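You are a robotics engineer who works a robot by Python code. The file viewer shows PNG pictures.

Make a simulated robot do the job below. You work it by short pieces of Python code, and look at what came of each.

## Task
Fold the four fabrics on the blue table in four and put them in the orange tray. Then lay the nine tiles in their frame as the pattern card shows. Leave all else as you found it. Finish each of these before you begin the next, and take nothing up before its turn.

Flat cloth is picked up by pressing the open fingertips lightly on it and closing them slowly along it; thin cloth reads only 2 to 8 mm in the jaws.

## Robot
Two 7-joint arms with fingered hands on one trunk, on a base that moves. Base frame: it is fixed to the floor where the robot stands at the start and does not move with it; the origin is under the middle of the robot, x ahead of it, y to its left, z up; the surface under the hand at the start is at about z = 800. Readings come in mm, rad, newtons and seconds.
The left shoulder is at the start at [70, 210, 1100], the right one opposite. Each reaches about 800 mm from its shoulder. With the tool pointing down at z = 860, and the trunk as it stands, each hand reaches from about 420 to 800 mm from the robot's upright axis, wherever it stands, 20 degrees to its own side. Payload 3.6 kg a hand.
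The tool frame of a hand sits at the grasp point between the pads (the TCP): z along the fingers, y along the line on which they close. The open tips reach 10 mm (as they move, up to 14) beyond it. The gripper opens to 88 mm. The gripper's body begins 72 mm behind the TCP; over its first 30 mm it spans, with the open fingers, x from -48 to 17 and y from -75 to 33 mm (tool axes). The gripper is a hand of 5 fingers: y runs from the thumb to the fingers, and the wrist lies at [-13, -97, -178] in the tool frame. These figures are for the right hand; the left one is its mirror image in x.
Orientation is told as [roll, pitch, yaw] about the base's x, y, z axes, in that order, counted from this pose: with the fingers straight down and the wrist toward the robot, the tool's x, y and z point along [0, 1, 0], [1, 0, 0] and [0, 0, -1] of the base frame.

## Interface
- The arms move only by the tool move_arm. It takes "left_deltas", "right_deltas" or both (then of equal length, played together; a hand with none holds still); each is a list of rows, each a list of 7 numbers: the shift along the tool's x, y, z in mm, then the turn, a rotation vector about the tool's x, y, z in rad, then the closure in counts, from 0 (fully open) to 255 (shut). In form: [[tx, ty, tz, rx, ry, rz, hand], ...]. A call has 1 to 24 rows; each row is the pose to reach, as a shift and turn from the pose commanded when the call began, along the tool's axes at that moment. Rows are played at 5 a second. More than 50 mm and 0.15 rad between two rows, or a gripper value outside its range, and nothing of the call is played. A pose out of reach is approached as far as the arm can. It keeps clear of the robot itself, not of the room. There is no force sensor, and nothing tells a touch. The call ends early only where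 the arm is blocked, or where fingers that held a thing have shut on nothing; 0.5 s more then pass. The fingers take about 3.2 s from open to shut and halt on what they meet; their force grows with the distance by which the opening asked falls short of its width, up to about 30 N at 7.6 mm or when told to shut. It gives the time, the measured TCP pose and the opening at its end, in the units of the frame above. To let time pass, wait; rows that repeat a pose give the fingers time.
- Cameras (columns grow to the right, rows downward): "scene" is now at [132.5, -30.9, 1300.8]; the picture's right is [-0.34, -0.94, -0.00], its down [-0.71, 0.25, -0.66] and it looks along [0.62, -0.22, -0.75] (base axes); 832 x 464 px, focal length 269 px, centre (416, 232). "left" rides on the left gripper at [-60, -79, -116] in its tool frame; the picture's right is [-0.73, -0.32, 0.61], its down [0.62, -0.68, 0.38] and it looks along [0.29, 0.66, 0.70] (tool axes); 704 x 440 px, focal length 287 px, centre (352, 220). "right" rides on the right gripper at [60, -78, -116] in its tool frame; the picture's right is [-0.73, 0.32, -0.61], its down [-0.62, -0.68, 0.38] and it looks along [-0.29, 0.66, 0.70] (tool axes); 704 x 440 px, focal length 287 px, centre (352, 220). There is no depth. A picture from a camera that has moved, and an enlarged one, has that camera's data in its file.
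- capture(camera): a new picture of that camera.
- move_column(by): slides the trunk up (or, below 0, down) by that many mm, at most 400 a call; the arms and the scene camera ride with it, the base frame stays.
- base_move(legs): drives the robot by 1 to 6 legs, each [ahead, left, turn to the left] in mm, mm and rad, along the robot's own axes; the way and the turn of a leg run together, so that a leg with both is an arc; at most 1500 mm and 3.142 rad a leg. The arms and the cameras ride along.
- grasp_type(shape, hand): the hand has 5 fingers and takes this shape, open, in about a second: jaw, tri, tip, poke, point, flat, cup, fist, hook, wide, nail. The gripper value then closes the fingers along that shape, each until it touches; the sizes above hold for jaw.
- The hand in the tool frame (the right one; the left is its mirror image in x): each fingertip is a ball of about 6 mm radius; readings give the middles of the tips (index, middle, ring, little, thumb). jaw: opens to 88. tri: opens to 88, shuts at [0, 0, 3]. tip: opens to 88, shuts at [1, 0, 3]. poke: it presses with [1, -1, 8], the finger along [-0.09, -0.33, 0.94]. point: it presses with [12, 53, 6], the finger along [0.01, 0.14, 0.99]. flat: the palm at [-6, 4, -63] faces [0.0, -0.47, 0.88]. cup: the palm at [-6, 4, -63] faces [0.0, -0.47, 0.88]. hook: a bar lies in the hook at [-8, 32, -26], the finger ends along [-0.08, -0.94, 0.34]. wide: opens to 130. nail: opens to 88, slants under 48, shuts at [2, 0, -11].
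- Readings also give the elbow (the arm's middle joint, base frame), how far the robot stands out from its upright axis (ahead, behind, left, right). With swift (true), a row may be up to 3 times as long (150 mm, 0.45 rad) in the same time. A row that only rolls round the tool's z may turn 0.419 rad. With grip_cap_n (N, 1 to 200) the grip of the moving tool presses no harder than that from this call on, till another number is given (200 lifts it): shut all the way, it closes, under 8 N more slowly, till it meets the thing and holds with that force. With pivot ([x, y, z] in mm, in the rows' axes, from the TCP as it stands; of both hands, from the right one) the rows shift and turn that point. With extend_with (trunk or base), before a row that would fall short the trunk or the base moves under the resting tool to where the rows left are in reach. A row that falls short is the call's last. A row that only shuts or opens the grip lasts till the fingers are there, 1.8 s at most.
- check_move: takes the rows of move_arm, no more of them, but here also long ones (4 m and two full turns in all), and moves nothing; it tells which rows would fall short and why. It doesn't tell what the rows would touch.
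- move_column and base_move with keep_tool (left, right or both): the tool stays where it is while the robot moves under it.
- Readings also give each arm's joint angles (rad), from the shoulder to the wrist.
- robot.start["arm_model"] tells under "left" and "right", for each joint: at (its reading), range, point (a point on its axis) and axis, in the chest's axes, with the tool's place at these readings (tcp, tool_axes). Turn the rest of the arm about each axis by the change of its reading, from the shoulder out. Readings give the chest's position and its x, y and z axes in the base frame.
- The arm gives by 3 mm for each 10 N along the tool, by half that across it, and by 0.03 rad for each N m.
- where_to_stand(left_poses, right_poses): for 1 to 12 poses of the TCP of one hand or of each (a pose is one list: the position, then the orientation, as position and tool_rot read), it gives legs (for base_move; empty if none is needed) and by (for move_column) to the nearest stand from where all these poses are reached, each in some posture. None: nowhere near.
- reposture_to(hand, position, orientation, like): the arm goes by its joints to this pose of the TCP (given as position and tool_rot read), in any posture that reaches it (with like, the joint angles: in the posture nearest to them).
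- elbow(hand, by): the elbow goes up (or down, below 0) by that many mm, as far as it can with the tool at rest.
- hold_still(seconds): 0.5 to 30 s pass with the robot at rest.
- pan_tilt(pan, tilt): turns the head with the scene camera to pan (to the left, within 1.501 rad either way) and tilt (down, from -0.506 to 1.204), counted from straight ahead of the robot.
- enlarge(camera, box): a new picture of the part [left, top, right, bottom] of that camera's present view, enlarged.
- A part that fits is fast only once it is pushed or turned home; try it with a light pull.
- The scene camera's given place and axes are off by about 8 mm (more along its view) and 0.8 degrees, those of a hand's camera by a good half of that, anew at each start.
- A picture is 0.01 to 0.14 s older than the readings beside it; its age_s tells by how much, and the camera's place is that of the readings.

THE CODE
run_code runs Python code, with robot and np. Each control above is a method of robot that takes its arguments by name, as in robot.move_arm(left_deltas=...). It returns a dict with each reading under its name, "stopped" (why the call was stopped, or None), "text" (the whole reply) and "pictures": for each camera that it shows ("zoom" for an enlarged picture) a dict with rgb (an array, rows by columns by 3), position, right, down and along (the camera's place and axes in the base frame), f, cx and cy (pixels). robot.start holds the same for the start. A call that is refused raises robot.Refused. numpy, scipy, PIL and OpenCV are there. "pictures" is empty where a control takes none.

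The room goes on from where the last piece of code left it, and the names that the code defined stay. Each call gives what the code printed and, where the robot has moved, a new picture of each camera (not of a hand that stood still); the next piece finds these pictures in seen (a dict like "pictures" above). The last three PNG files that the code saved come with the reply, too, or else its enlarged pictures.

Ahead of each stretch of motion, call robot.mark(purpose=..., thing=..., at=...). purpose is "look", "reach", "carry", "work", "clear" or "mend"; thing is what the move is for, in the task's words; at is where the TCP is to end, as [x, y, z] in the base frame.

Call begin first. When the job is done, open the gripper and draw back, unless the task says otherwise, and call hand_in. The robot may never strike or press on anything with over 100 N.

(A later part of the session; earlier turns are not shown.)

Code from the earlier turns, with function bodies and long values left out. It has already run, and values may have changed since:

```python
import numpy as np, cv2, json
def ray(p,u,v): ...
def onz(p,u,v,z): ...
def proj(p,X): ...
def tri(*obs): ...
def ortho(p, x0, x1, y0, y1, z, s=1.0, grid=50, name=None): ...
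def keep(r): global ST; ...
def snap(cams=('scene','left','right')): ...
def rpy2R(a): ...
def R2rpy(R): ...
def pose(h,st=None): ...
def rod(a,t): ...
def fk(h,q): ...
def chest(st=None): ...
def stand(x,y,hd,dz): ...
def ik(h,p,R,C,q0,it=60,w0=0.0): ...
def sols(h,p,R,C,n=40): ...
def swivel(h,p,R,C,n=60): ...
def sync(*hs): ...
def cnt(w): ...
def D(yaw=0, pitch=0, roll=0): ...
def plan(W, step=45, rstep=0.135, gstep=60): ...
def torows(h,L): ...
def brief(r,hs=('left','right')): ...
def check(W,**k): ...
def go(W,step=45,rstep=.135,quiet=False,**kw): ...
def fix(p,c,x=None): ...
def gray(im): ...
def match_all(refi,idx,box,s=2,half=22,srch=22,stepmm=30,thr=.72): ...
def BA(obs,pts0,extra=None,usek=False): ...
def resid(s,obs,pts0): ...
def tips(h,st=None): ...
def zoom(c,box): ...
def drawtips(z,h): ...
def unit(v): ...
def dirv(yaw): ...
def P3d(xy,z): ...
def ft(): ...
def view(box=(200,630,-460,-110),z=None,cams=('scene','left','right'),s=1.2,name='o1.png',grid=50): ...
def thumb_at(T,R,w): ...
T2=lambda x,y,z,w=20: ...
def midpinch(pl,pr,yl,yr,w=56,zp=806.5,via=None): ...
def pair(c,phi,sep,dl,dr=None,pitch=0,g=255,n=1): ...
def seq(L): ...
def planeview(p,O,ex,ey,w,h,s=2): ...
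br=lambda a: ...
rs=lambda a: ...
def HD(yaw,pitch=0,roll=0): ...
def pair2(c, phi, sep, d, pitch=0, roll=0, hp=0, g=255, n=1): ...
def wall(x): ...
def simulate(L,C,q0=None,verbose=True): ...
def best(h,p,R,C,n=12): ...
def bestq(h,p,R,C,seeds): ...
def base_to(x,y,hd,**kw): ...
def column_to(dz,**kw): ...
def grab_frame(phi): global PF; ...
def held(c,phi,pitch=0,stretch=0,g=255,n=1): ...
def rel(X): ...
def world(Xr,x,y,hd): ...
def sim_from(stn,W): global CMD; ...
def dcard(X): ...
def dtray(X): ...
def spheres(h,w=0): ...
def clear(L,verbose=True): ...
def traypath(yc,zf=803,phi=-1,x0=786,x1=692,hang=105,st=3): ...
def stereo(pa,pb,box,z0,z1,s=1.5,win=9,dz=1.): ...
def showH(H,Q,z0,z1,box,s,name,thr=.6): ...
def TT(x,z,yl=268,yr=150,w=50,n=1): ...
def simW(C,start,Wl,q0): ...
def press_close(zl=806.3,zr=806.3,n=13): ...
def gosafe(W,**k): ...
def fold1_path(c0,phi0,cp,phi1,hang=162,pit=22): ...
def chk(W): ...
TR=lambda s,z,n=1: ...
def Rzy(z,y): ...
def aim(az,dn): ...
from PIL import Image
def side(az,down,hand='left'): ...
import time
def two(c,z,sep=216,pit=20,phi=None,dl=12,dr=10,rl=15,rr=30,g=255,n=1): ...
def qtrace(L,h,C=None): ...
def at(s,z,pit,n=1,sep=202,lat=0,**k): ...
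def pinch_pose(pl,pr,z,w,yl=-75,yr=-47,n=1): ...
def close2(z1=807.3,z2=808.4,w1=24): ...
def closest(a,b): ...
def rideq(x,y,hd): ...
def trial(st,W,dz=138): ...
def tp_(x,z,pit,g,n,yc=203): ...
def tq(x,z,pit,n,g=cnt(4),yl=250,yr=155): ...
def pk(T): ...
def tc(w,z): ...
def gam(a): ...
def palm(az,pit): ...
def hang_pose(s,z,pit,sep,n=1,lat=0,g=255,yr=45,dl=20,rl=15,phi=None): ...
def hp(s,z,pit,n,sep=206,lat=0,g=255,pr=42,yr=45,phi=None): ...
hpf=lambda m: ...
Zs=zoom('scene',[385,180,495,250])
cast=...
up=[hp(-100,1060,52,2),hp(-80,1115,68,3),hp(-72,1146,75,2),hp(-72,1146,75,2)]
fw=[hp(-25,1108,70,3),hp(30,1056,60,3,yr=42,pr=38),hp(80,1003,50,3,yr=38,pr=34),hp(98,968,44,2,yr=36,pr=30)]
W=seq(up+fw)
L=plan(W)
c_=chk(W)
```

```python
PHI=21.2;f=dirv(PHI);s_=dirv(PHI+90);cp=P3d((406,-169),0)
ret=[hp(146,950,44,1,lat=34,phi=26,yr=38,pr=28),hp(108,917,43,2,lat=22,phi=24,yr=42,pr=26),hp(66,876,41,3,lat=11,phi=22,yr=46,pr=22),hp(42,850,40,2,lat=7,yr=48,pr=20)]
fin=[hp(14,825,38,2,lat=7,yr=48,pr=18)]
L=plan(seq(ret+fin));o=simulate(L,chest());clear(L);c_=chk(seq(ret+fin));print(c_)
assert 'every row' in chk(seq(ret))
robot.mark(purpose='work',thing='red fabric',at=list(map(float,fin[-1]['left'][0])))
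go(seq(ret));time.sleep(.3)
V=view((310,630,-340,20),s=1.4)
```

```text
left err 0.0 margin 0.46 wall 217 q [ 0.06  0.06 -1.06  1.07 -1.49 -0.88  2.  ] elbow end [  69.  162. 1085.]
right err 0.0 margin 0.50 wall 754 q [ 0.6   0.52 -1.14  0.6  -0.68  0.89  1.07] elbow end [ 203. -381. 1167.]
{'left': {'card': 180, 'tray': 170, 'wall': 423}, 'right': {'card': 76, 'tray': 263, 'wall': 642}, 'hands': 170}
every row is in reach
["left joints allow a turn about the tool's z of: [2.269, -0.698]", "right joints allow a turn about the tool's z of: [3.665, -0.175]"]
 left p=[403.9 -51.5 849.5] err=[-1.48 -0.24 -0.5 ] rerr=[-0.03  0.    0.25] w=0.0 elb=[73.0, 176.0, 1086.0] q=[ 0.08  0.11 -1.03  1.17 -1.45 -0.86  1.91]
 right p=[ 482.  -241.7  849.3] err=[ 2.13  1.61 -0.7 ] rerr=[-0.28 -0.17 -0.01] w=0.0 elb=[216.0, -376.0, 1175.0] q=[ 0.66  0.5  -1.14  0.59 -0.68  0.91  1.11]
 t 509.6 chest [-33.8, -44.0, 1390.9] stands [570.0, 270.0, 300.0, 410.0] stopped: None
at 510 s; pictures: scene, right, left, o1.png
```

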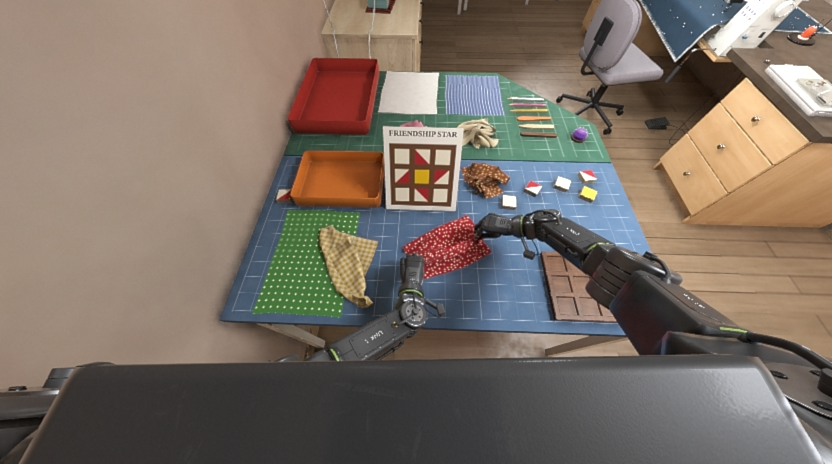

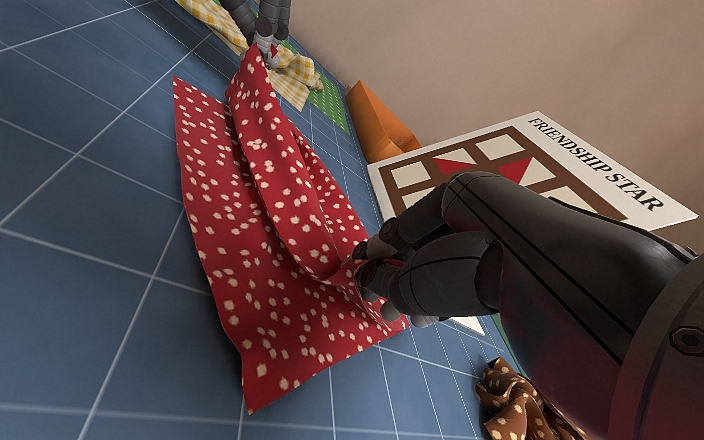

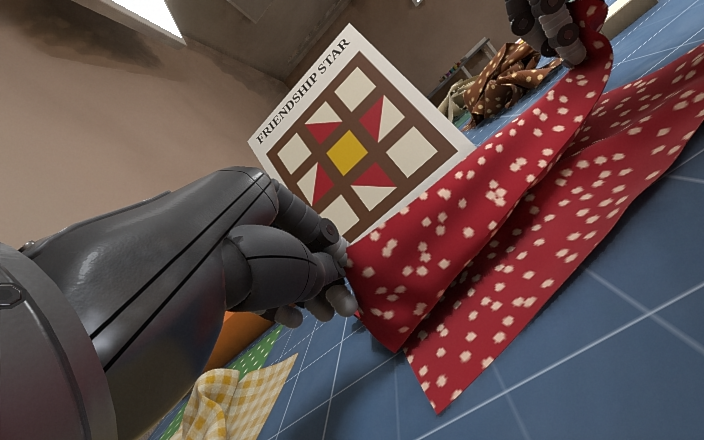

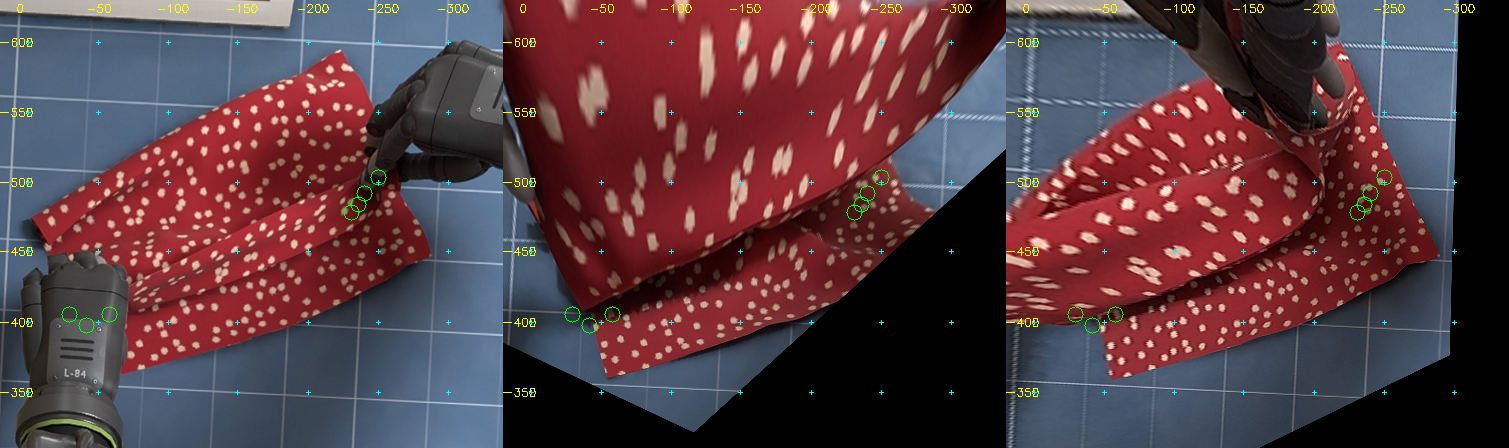

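```python
W=seq([hp(90,915,42,2,lat=10,yr=44,pr=22,sep=209),hp(145,975,44,2,lat=12,yr=40,pr=22,sep=212),hp(182,985,44,2,lat=12,yr=34,pr=22,sep=215)])
W2=seq([hp(186,950,42,2,lat=12,yr=32,pr=20,sep=215)])
Wa={h:W[h]+W2[h] for h in W};L=plan(Wa);o=simulate(L,chest());clear(L);c_=chk(Wa);print(c_)
assert 'every row' in c_
robot.mark(purpose='mend',thing='red fabric',at=list(map(float,Wa['left'][-1][0])))
go(Wa);time.sleep(.3);ft()
V=view((310,660,-340,60),cams=('scene',),s=1.8)
```

```text
left err 0.0 margin 0.55 wall 209 q [ 0.26  0.21 -0.82  1.37 -1.04 -0.66  1.49] elbow end [ 132.  212. 1102.]
right err 0.0 margin 0.55 wall 739 q [ 0.93  0.38 -1.24  0.58 -0.76  0.65  1.56] elbow end [ 276. -342. 1222.]
{'left': {'card': 136, 'tray': 131, 'wall': 402}, 'right': {'card': 44, 'tray': 270, 'wall': 651}, 'hands': 172}
every row is in reach
["left joints allow a turn about the tool's z of: [5.061, -0.873]", "right joints allow a turn about the tool's z of: [2.443, 0.0]"]
 left p=[535.8   7.9 948.6] err=[-0.4  -1.77 -1.4 ] rerr=[0.28 0.15 0.04] w=0.0 elb=[131.0, 213.0, 1102.0] q=[ 0.26  0.22 -0.83  1.38 -1.03 -0.68  1.49]
 right p=[ 615.4 -186.9  949.5] err=[ 1.45  3.87 -0.5 ] rerr=[-0.28  0.34 -0.3 ] w=0.0 elb=[275.0, -343.0, 1221.0] q=[ 0.93  0.39 -1.25  0.6  -0.76  0.64  1.56]
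 t 511.7 chest [-32.5, -43.1, 1390.3] stands [690.0, 270.0, 330.0, 370.0] stopped: None
left [[-6.4, 0.4, 2.5], [8.9, -7.6, -1.4], [22.1, -1.1, 1.1], [35.8, -0.7, -9.9], [2.4, 14.5, -4.3]] z [946.7 945.2 947.7 957.  961.1]
right [[7.1, 8.0, 5.2], [-8.9, 3.8, 3.9], [-23.3, -1.0, 0.8], [-36.2, 0.3, -9.5], [0.0, 6.4, 0.1]] z [947.4 947.1 948.3 958.4 951.6]
at 512 s; pictures: scene, right, left, o1.png
```

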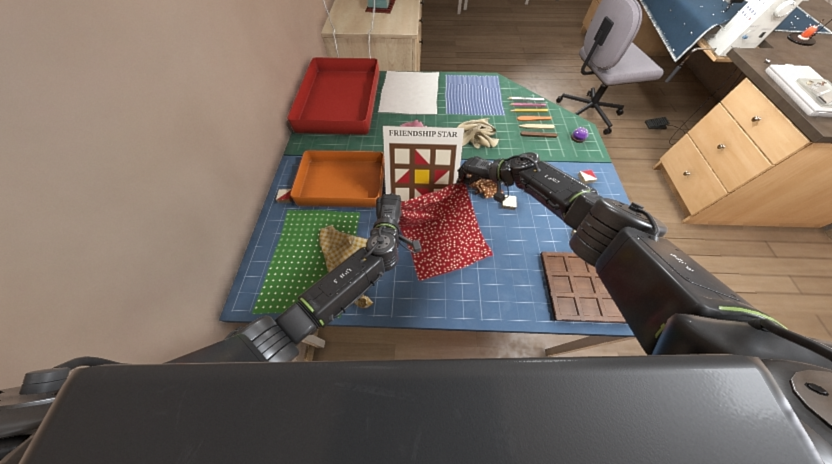

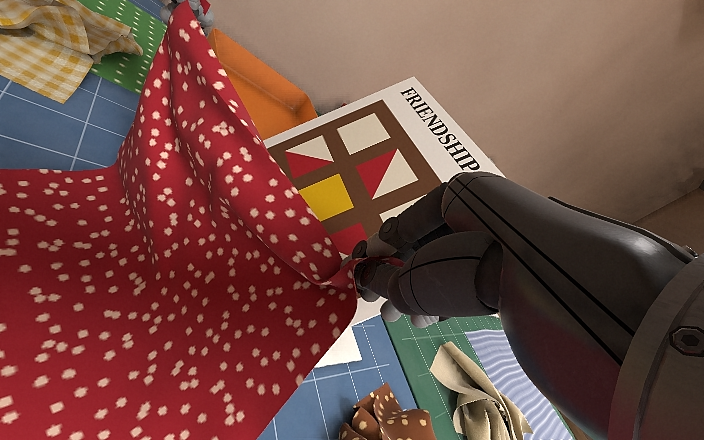

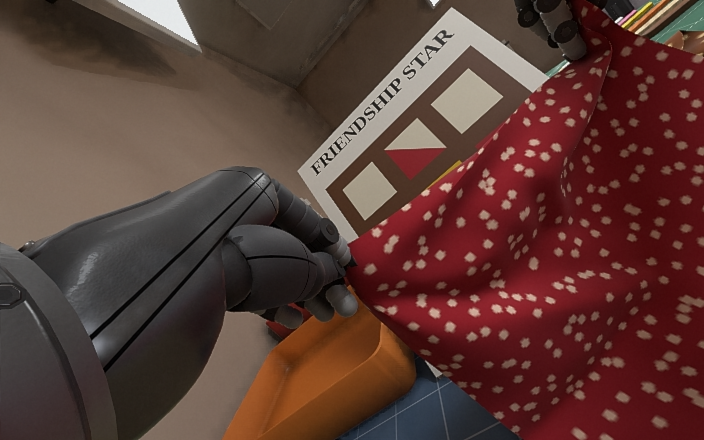

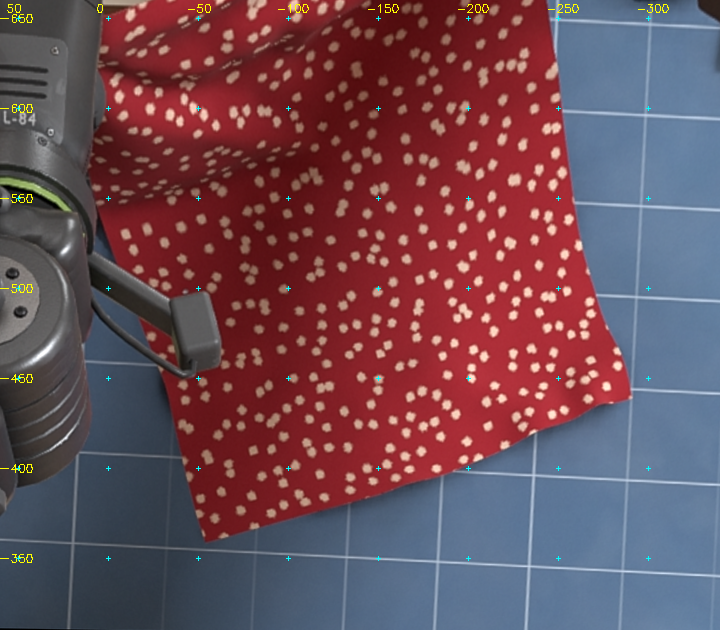

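```python
PHI=18.3;f=dirv(PHI);s_=dirv(PHI+90);cp=P3d((400,-171.5),0)
k=dict(sep=207)
ret=[hp(152,957,42,2,lat=17,phi=20.5,yr=35,pr=20,**k),hp(110,952,42,2,lat=14,phi=19.5,yr=40,pr=20,**k),hp(74,934,42,2,lat=11,yr=44,pr=20,**k),hp(44,904,42,2,lat=9,yr=48,pr=20,**k),hp(23,866,42,2,lat=7,yr=50,pr=20,**k)]
L=plan(seq(ret));o=simulate(L,chest());clear(L);c_=chk(seq(ret));print(c_)
assert 'every row' in c_
robot.mark(purpose='work',thing='red fabric',at=list(map(float,ret[-1]['left'][0])))
go(seq(ret));time.sleep(.3)
V=view((310,630,-340,20),s=1.4)
```

```text
left err 0.0 margin 0.54 wall 217 q [ 0.03  0.14 -1.03  1.27 -1.49 -0.85  1.86] elbow end [  59.  186. 1083.]
right err 0.0 margin 0.63 wall 748 q [ 0.57  0.7  -1.15  0.94 -0.68  0.78  1.2 ] elbow end [ 182. -428. 1185.]
{'left': {'card': 152, 'tray': 148, 'wall': 412}, 'right': {'card': 63, 'tray': 279, 'wall': 659}, 'hands': 171}
every row is in reach
["left joints allow a turn about the tool's z of: [2.269, -0.698]", "right joints allow a turn about the tool's z of: [4.189, -0.698]"]
 left p=[384.9 -60.  866.1] err=[-2.24 -0.63  0.1 ] rerr=[0.16 0.15 0.18] w=0.0 elb=[55.0, 186.0, 1083.0] q=[ 0.02  0.14 -1.02  1.29 -1.49 -0.85  1.85]
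 right p=[ 453.8 -254.3  865.1] err=[ 1.66  1.6  -0.9 ] rerr=[-0.17 -0.23  0.  ] w=0.0 elb=[181.0, -428.0, 1184.0] q=[ 0.58  0.69 -1.15  0.94 -0.67  0.77  1.2 ]
 t 518.4 chest [-34.2, -44.4, 1390.0] stands [540.0, 270.0, 300.0, 460.0] stopped: None
at 519 s; pictures: scene, right, left, o1.png
```

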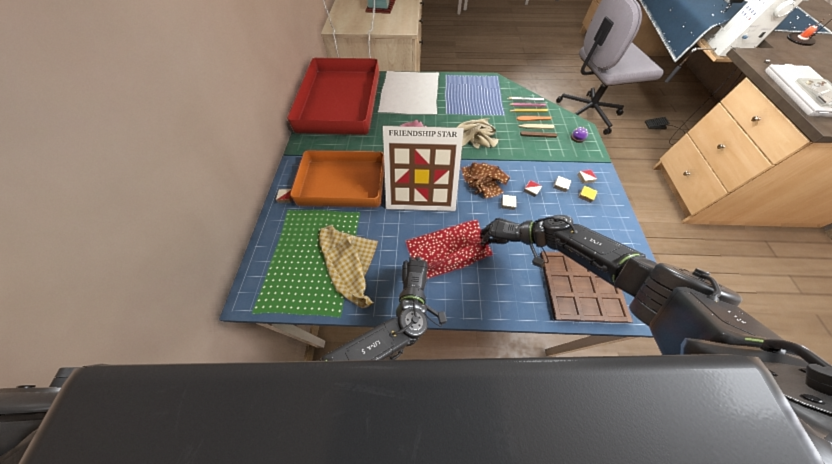

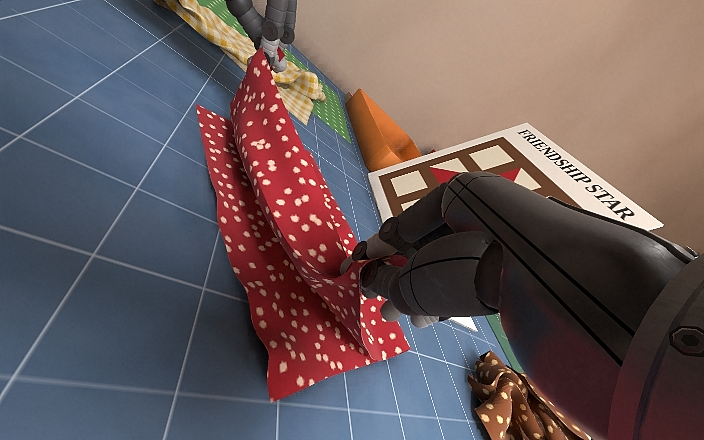

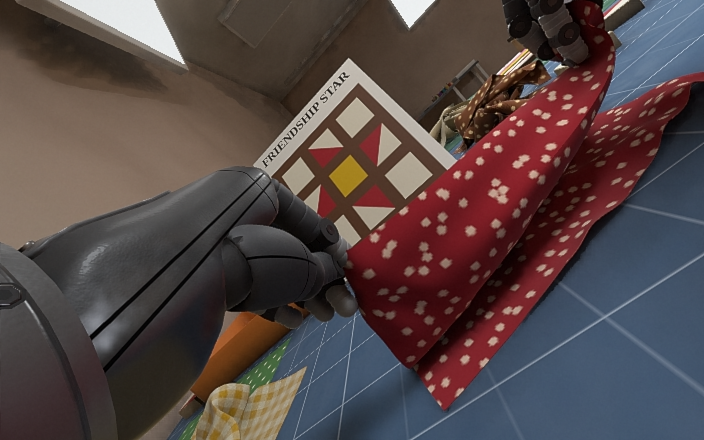

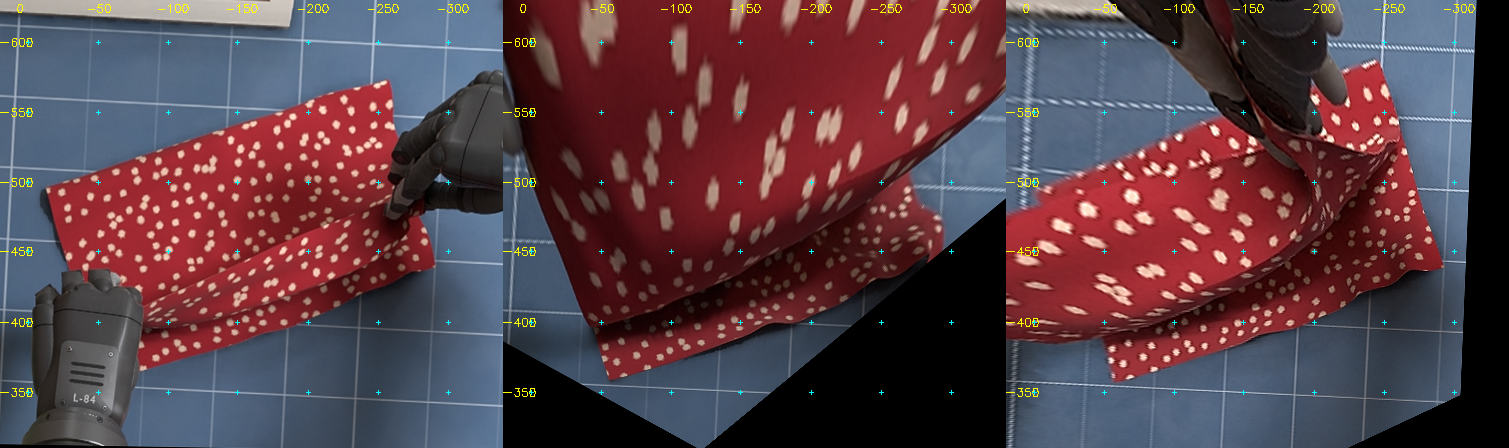

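```python
ret=[hp(90,925,42,2,lat=9,yr=42,pr=20,**k),hp(160,975,42,2,lat=9,yr=35,pr=20,**k),hp(185,975,42,1,lat=9,yr=33,pr=20,**k),hp(182,948,42,2,lat=9,yr=33,pr=20,**k),
     hp(140,920,42,2,lat=8,yr=37,pr=20,**k),hp(96,884,42,2,lat=8,yr=42,pr=20,**k),hp(58,848,42,2,lat=7,yr=47,pr=20,**k)]
L=plan(seq(ret));o=simulate(L,chest());clear(L);c_=chk(seq(ret));print(c_)
assert 'every row' in c_
robot.mark(purpose='mend',thing='red fabric',at=list(map(float,ret[-1]['left'][0])))
go(seq(ret));time.sleep(.3)
V=view((310,630,-340,20),s=1.4)
```

```text
left err 0.0 margin 0.49 wall 218 q [ 0.09  0.09 -0.96  1.11 -1.57 -0.77  1.98] elbow end [  79.  172. 1085.]
right err 0.0 margin 0.56 wall 749 q [ 0.64  0.51 -1.12  0.63 -0.67  0.85  1.14] elbow end [ 211. -380. 1173.]
{'left': {'card': 132, 'tray': 135, 'wall': 409}, 'right': {'card': 57, 'tray': 283, 'wall': 664}, 'hands': 171}
every row is in reach
["left joints allow a turn about the tool's z of: [2.094, -0.698]", "right joints allow a turn about the tool's z of: [3.491, -0.175]"]
 left p=[418.3 -48.8 847.8] err=[-2.07 -0.42 -0.2 ] rerr=[0.16 0.15 0.18] w=0.0 elb=[79.0, 176.0, 1086.0] q=[ 0.1   0.11 -0.99  1.13 -1.54 -0.79  1.97]
 right p=[ 487.3 -243.7  846.8] err=[ 1.93  1.21 -1.2 ] rerr=[-0.11 -0.32  0.09] w=0.0 elb=[210.0, -381.0, 1173.0] q=[ 0.64  0.51 -1.12  0.64 -0.66  0.83  1.14]
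 t 523.2 chest [-33.7, -43.8, 1390.3] stands [570.0, 270.0, 300.0, 420.0] stopped: None
at 523 s; pictures: scene, right, left, o1.png
```

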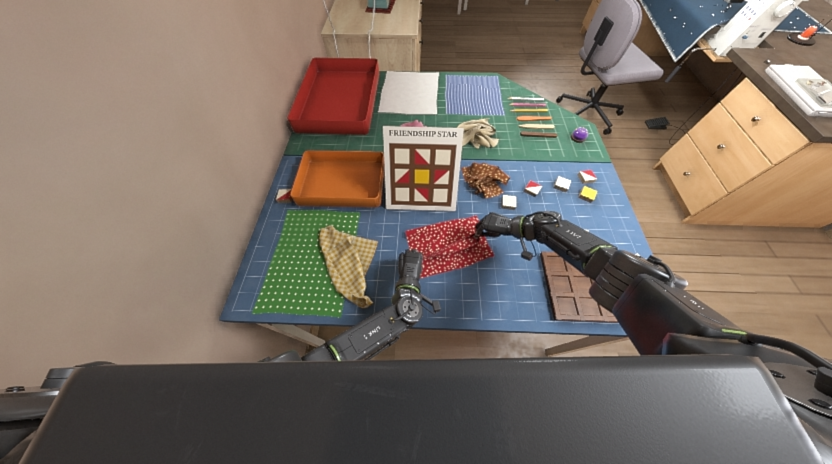

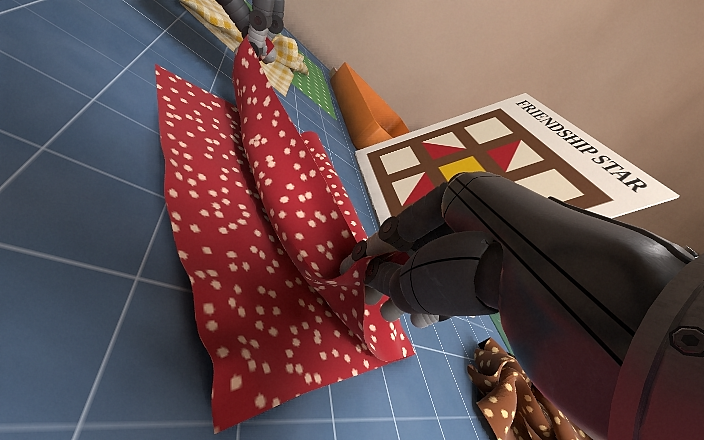

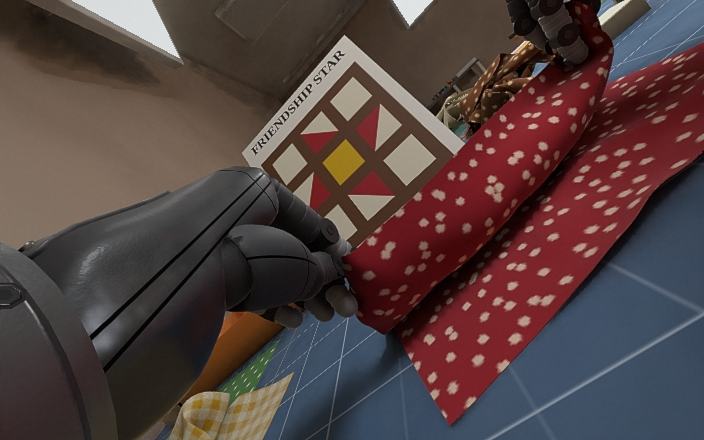

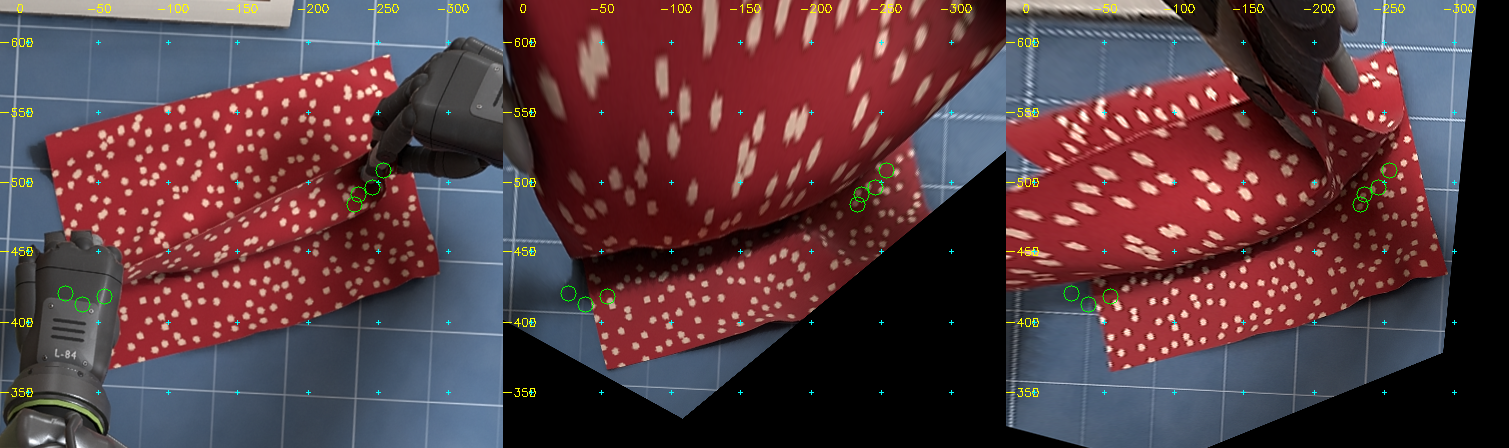

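```python
fin=[hp(27,826,42,3,lat=5,yr=50,pr=18,phi=16.5,**k)]
L=plan(seq(fin));o=simulate(L,chest());c_=chk(seq(fin));print(c_);assert 'every row' in c_
go(seq(fin));ft()
V=view((310,630,-340,20),s=1.4)
```

```text
left err 0.0 margin 0.48 wall 261 q [ 0.1   0.08 -1.06  1.01 -1.63 -0.83  2.1 ] elbow end [  79.  166. 1085.]
right err 0.0 margin 0.57 wall 813 q [ 0.58  0.55 -1.13  0.68 -0.67  0.83  1.1 ] elbow end [ 194. -391. 1167.]
every row is in reach
["left joints allow a turn about the tool's z of: [2.094, -0.524]", "right joints allow a turn about the tool's z of: [3.665, -0.175]"]
 left p=[392.2 -59.5 826. ] err=[-2.47 -0.46  0.  ] rerr=[ 0.16 -0.14  0.25] w=0.0 elb=[75.0, 168.0, 1085.0] q=[ 0.09  0.09 -1.06  1.03 -1.62 -0.83  2.09]
 right p=[ 455.3 -256.6  825.2] err=[ 1.84  0.91 -0.8 ] rerr=[ 0.18 -0.39  0.31] w=0.0 elb=[192.0, -394.0, 1167.0] q=[ 0.57  0.56 -1.13  0.7  -0.67  0.8   1.11]
 t 524.4 chest [-33.9, -44.0, 1390.3] stands [540.0, 270.0, 290.0, 430.0] stopped: None
left [[-6.1, -1.2, 2.4], [8.9, -7.6, -1.4], [22.1, -1.1, 1.1], [35.8, -0.7, -9.9], [2.9, 16.0, -3.8]] z [823.2 822.6 825.1 834.3 839.1]
right [[7.5, 6.7, 5.6], [-9.2, 0.7, 3.0], [-23.3, -1.0, 0.8], [-36.2, 0.3, -9.5], [-0.1, 8.9, -0.8]] z [821.9 822.6 824.2 834.5 828.7]
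at 524 s; pictures: scene, right, left, o1.png
```

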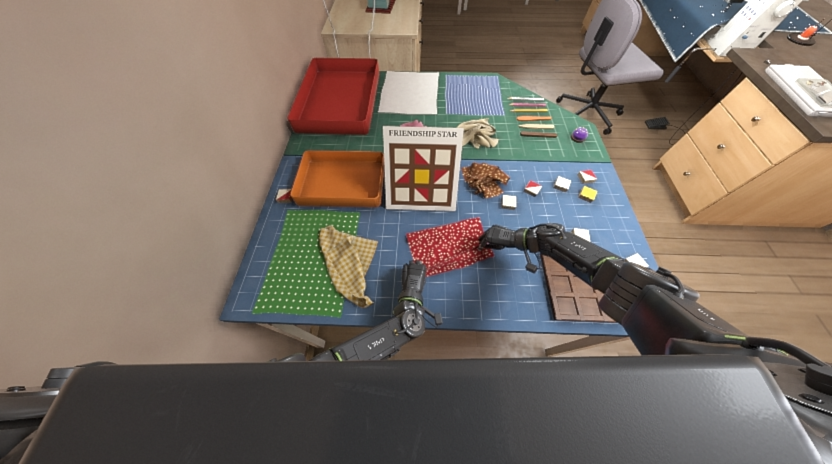

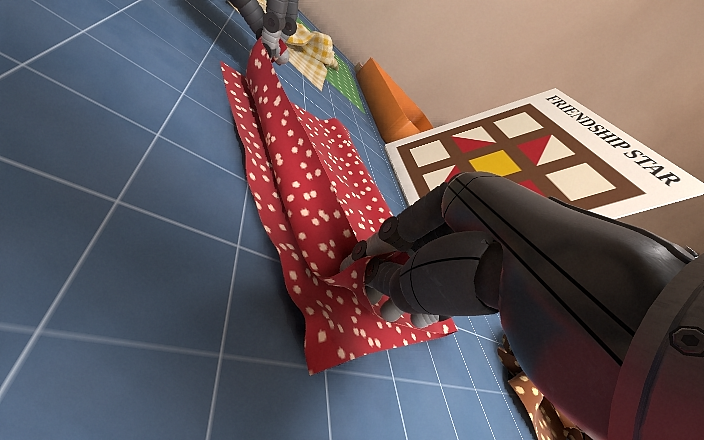

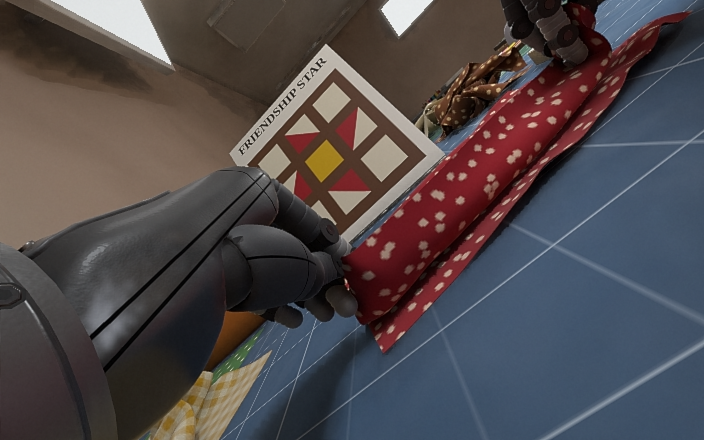

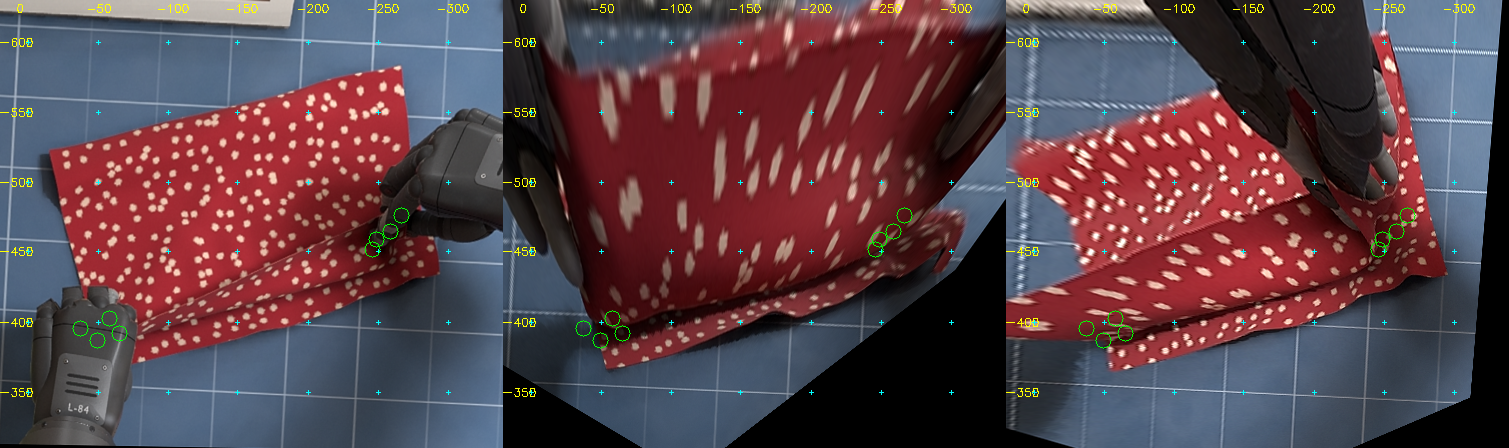

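```python
rel=[hp(27,827,34,2,lat=5,yr=50,pr=18,phi=16.5,g=cnt(20),**k)]
out=[hp(8,829,26,3,lat=5,yr=50,pr=18,phi=16.5,g=cnt(22),sep=210),hp(-12,848,24,2,lat=5,yr=48,pr=18,phi=16.5,g=cnt(26),sep=216),hp(-15,890,22,2,lat=5,yr=42,pr=16,phi=16.5,g=cnt(40),sep=226)]
L=plan(seq(rel+out));o=simulate(L,chest());c_=chk(seq(rel+out));print(c_);assert 'every row' in c_
go(seq(rel));ft()
robot.mark(purpose='clear',thing='red fabric',at=list(map(float,out[-1]['left'][0])))
gosafe(seq(out))
V=view((310,630,-340,20),s=1.4)
```

```text
left err 0.0 margin 0.49 wall 227 q [-0.09  0.2  -0.9   1.66 -0.83 -0.78  1.27] elbow end [  26.  208. 1085.]
right err 0.0 margin 0.59 wall 820 q [ 0.5   0.95 -1.21  1.35 -0.7   0.45  1.42] elbow end [ 139. -486. 1219.]
every row is in reach
["left joints allow a turn about the tool's z of: [2.269, -0.698]", "right joints allow a turn about the tool's z of: [3.84, -0.175]"]
 left p=[394.2 -58.3 829.6] err=[-0.47  0.74  2.6 ] rerr=[ 0.02 -0.16  0.26] w=59.1 elb=[66.0, 178.0, 1084.0] q=[ 0.05  0.11 -0.96  1.17 -1.42 -0.69  1.88]
 right p=[ 454.3 -257.6  827.6] err=[ 0.84 -0.09  0.6 ] rerr=[ 0.18 -0.39  0.31] w=17.3 elb=[191.0, -397.0, 1168.0] q=[ 0.57  0.57 -1.13  0.72 -0.67  0.8   1.12]
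 t 526.1 chest [-34.5, -44.0, 1390.6] stands [540.0, 270.0, 300.0, 430.0] stopped: None
left [[-2.1, 40.2, 3.2], [9.3, 13.3, 2.6], [23.8, 15.8, 0.0], [35.1, 18.4, -9.9], [-9.1, -34.1, 4.4]] z [848.1 834.1 837.2 846.6 808.2]
right [[4.6, 13.5, 2.2], [-9.4, 11.6, 2.5], [-22.8, 10.7, 0.1], [-36.3, 12.5, -10.2], [1.0, -6.6, 0.0]] z [829.6 828.8 830.9 841.3 825.6]
["left joints allow a turn about the tool's z of: [2.094, -0.698]", "right joints allow a turn about the tool's z of: [2.967, -4.363]"]
 left p=[350.6 -61.8 890.3] err=[-1.49  1.32  0.3 ] rerr=[ 0.13 -0.07  0.25] w=38.7 elb=[28.0, 214.0, 1086.0] q=[-0.08  0.23 -0.92  1.67 -0.82 -0.8   1.29]
 right p=[ 417.5 -279.6  890.5] err=[1.22 0.21 0.5 ] rerr=[-0.1  -0.2  -0.11] w=39.3 elb=[139.0, -487.0, 1220.0] q=[ 0.5   0.95 -1.21  1.36 -0.7   0.43  1.42]
 t 528.2 chest [-34.4, -44.3, 1390.5] stands [510.0, 270.0, 330.0, 520.0] stopped: None
at 528 s; pictures: scene, right, left, o1.png
```

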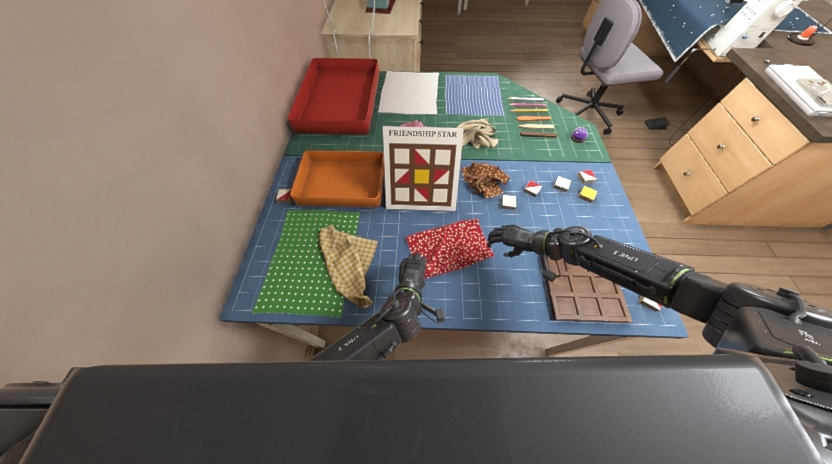

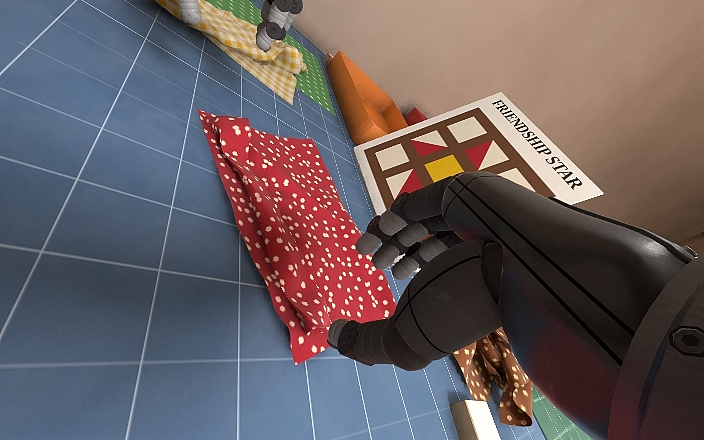

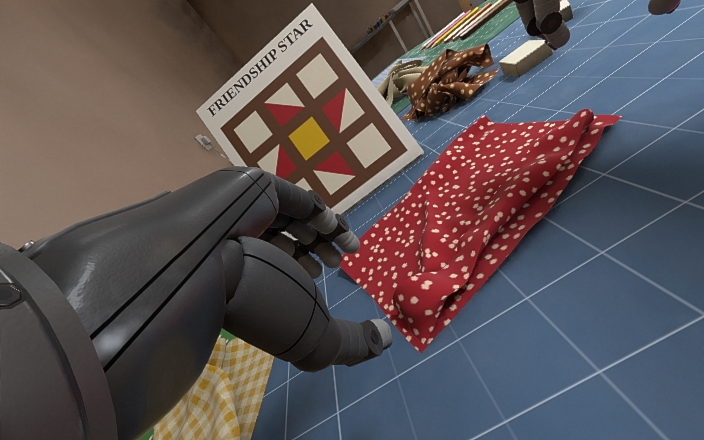

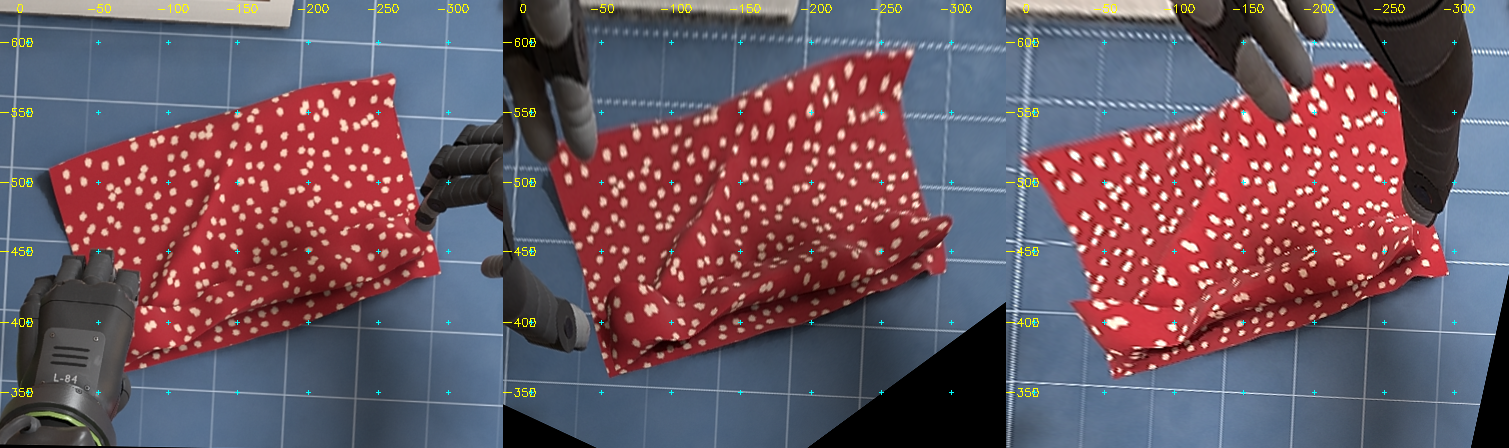

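```python
Z1=zoom('right',[170,95,420,375]);Z2=zoom('left',[330,95,640,365]);Zs=zoom('scene',[400,212,500,282])
Image.fromarray(gam(Z1['rgb'])).save('a.png');Image.fromarray(gam(Z2['rgb'])).save('b.png')
box=(345,600,-310,0)
H,Q=stereo(Z1,Zs,box,798,845,s=2.6,win=9,dz=1);showH(H,Q,800,835,box,2.6,'c.png',thr=.6)
```

```text
at 528 s; pictures: a.png, b.png, c.png
```

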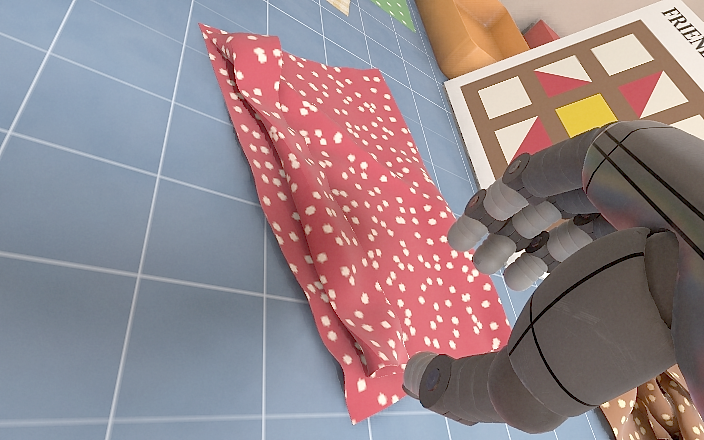

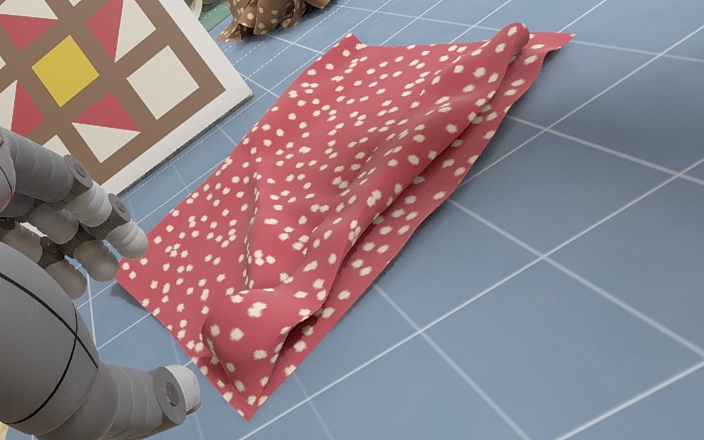

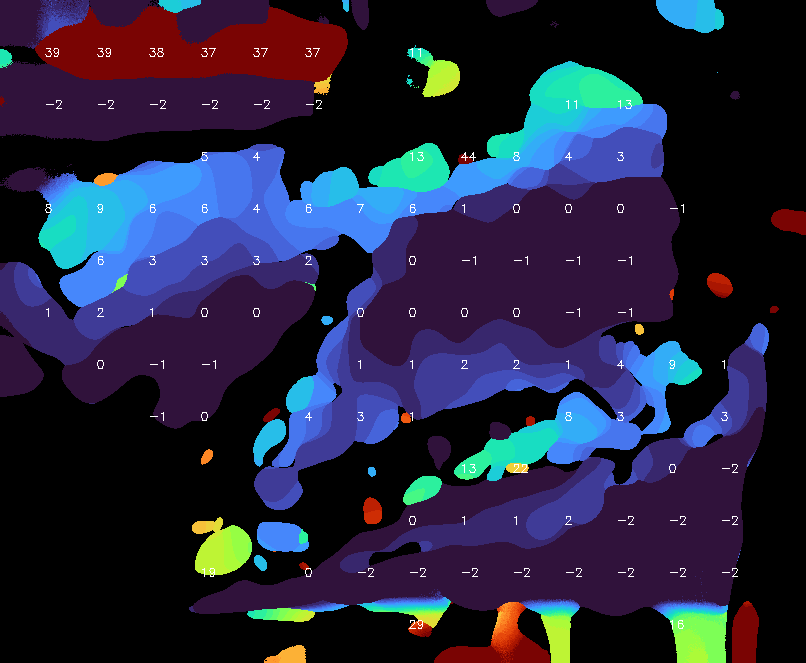

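```python
print(tri((Z1,280,37),(Z2,203,335)),tri((Z1,200,23),(Z2,250,420)),tri((Z1,353,424),(Z2,574,35)))
Z3=zoom('right',[200,105,300,225]);Z4=zoom('right',[270,215,360,350]);Z5=zoom('left',[380,240,500,360])
Image.fromarray(np.hstack([gam(Z3['rgb']),gam(Z4['rgb'])])).save('a.png');Image.fromarray(gam(Z5['rgb'])).save('b.png')
Image.fromarray(np.hstack([gam(ortho(p,350,510,-310,-30,812,2.6,grid=20)) for p in(Zs,Z1)])).save('c.png')
```

```text
(array([402.07, -57.84, 817.35]), [2.2, 2.2]) (array([359.86, -57.25, 800.95]), [0.0, 0.0]) (array([ 435.32, -295.84,  800.1 ]), [0.7, 0.7])
at 528 s; pictures: a.png, b.png, c.png
```

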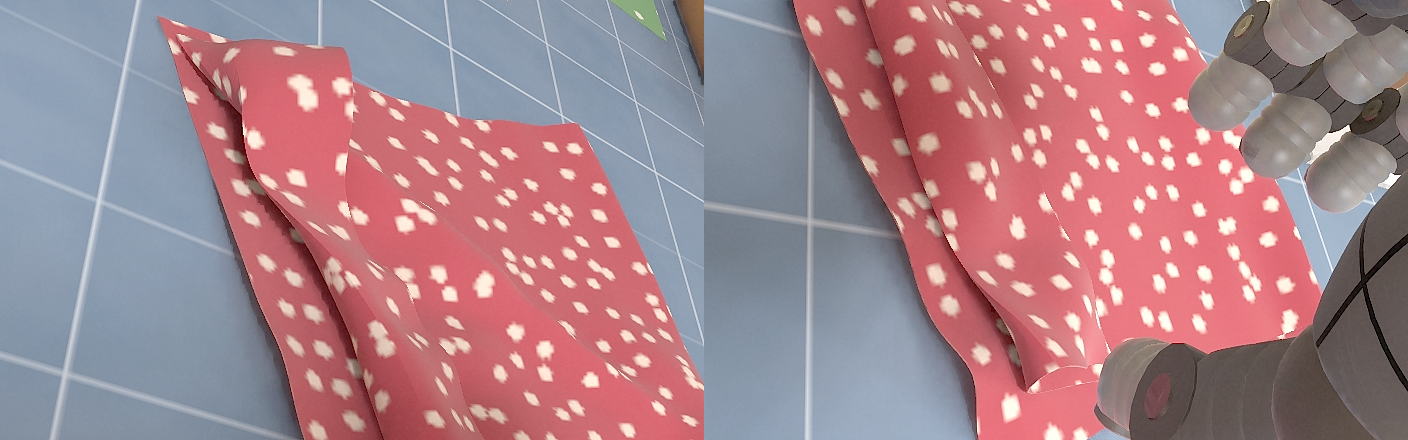

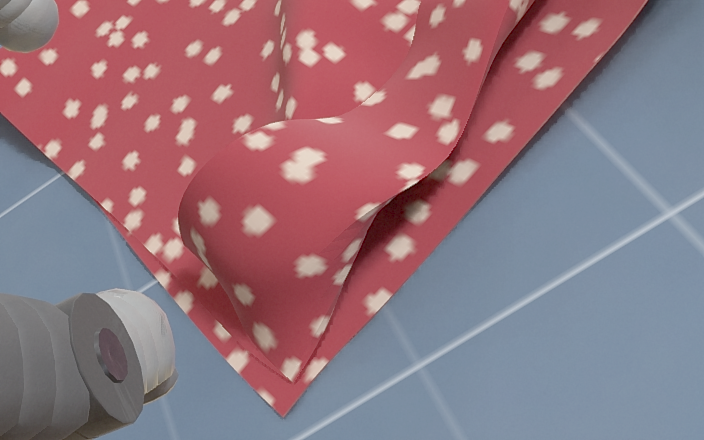

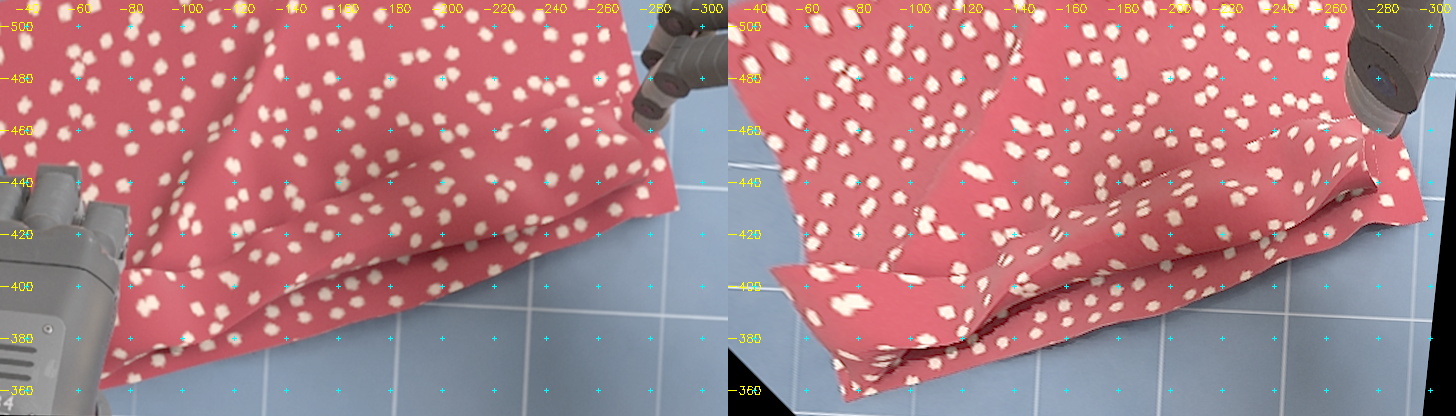

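```python
RL=D(5,-6,-6);RR=D(30,-4,6)
W={'left':[((398,-72,852),RL,cnt(36),4)],'right':[((462,-258,850),RR,cnt(36),4)]}
L=plan(W);o=simulate(L,chest());clear(L);c_=chk(W);print(c_);assert 'every row' in c_
robot.mark(purpose='mend',thing='red fabric',at=[398,-72,815])
go(W)
Z6=zoom('right',[220,240,440,430]);Z7=zoom('left',[270,240,490,430]);Z8=zoom('left',[540,60,704,200]);Z9=zoom('right',[0,60,200,230])
Image.fromarray(np.hstack([gam(Z6['rgb']),gam(Z8['rgb'])])).save('a.png');Image.fromarray(np.hstack([gam(Z7['rgb']),gam(Z9['rgb'])])).save('b.png')
```

```text
left err 0.0 margin 0.34 wall 233 q [ 0.19  0.02 -0.81  1.36 -0.25 -1.08  1.03] elbow end [ 111.  152. 1093.]
right err 0.0 margin 0.20 wall 750 q [ 1.22  0.6  -2.37  1.23 -0.67 -0.06  2.5 ] elbow end [ 275. -410. 1281.]
{'left': {'card': 189, 'tray': 218, 'wall': 461}, 'right': {'card': 139, 'tray': 337, 'wall': 714}, 'hands': 93}
every row is in reach
["left joints allow a turn about the tool's z of: [2.269, -0.349]", "right joints allow a turn about the tool's z of: [0.0, -1.047]"]
 left p=[396.6 -70.7 851.8] err=[-1.4  1.3 -0.2] rerr=[0.21 0.   0.17] w=36.1 elb=[109.0, 157.0, 1092.0] q=[ 0.18  0.03 -0.82  1.38 -0.24 -1.09  1.03]
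 right p=[ 463.5 -258.1  850.2] err=[ 1.5 -0.1  0.2] rerr=[-0.38  0.13 -0.12] w=37.4 elb=[273.0, -413.0, 1281.0] q=[ 1.22  0.61 -2.35  1.25 -0.59 -0.07  2.41]
 t 529.8 chest [-32.8, -44.0, 1390.2] stands [560.0, 270.0, 280.0, 450.0] stopped: None
at 530 s; pictures: scene, right, left, a.png, b.png
```

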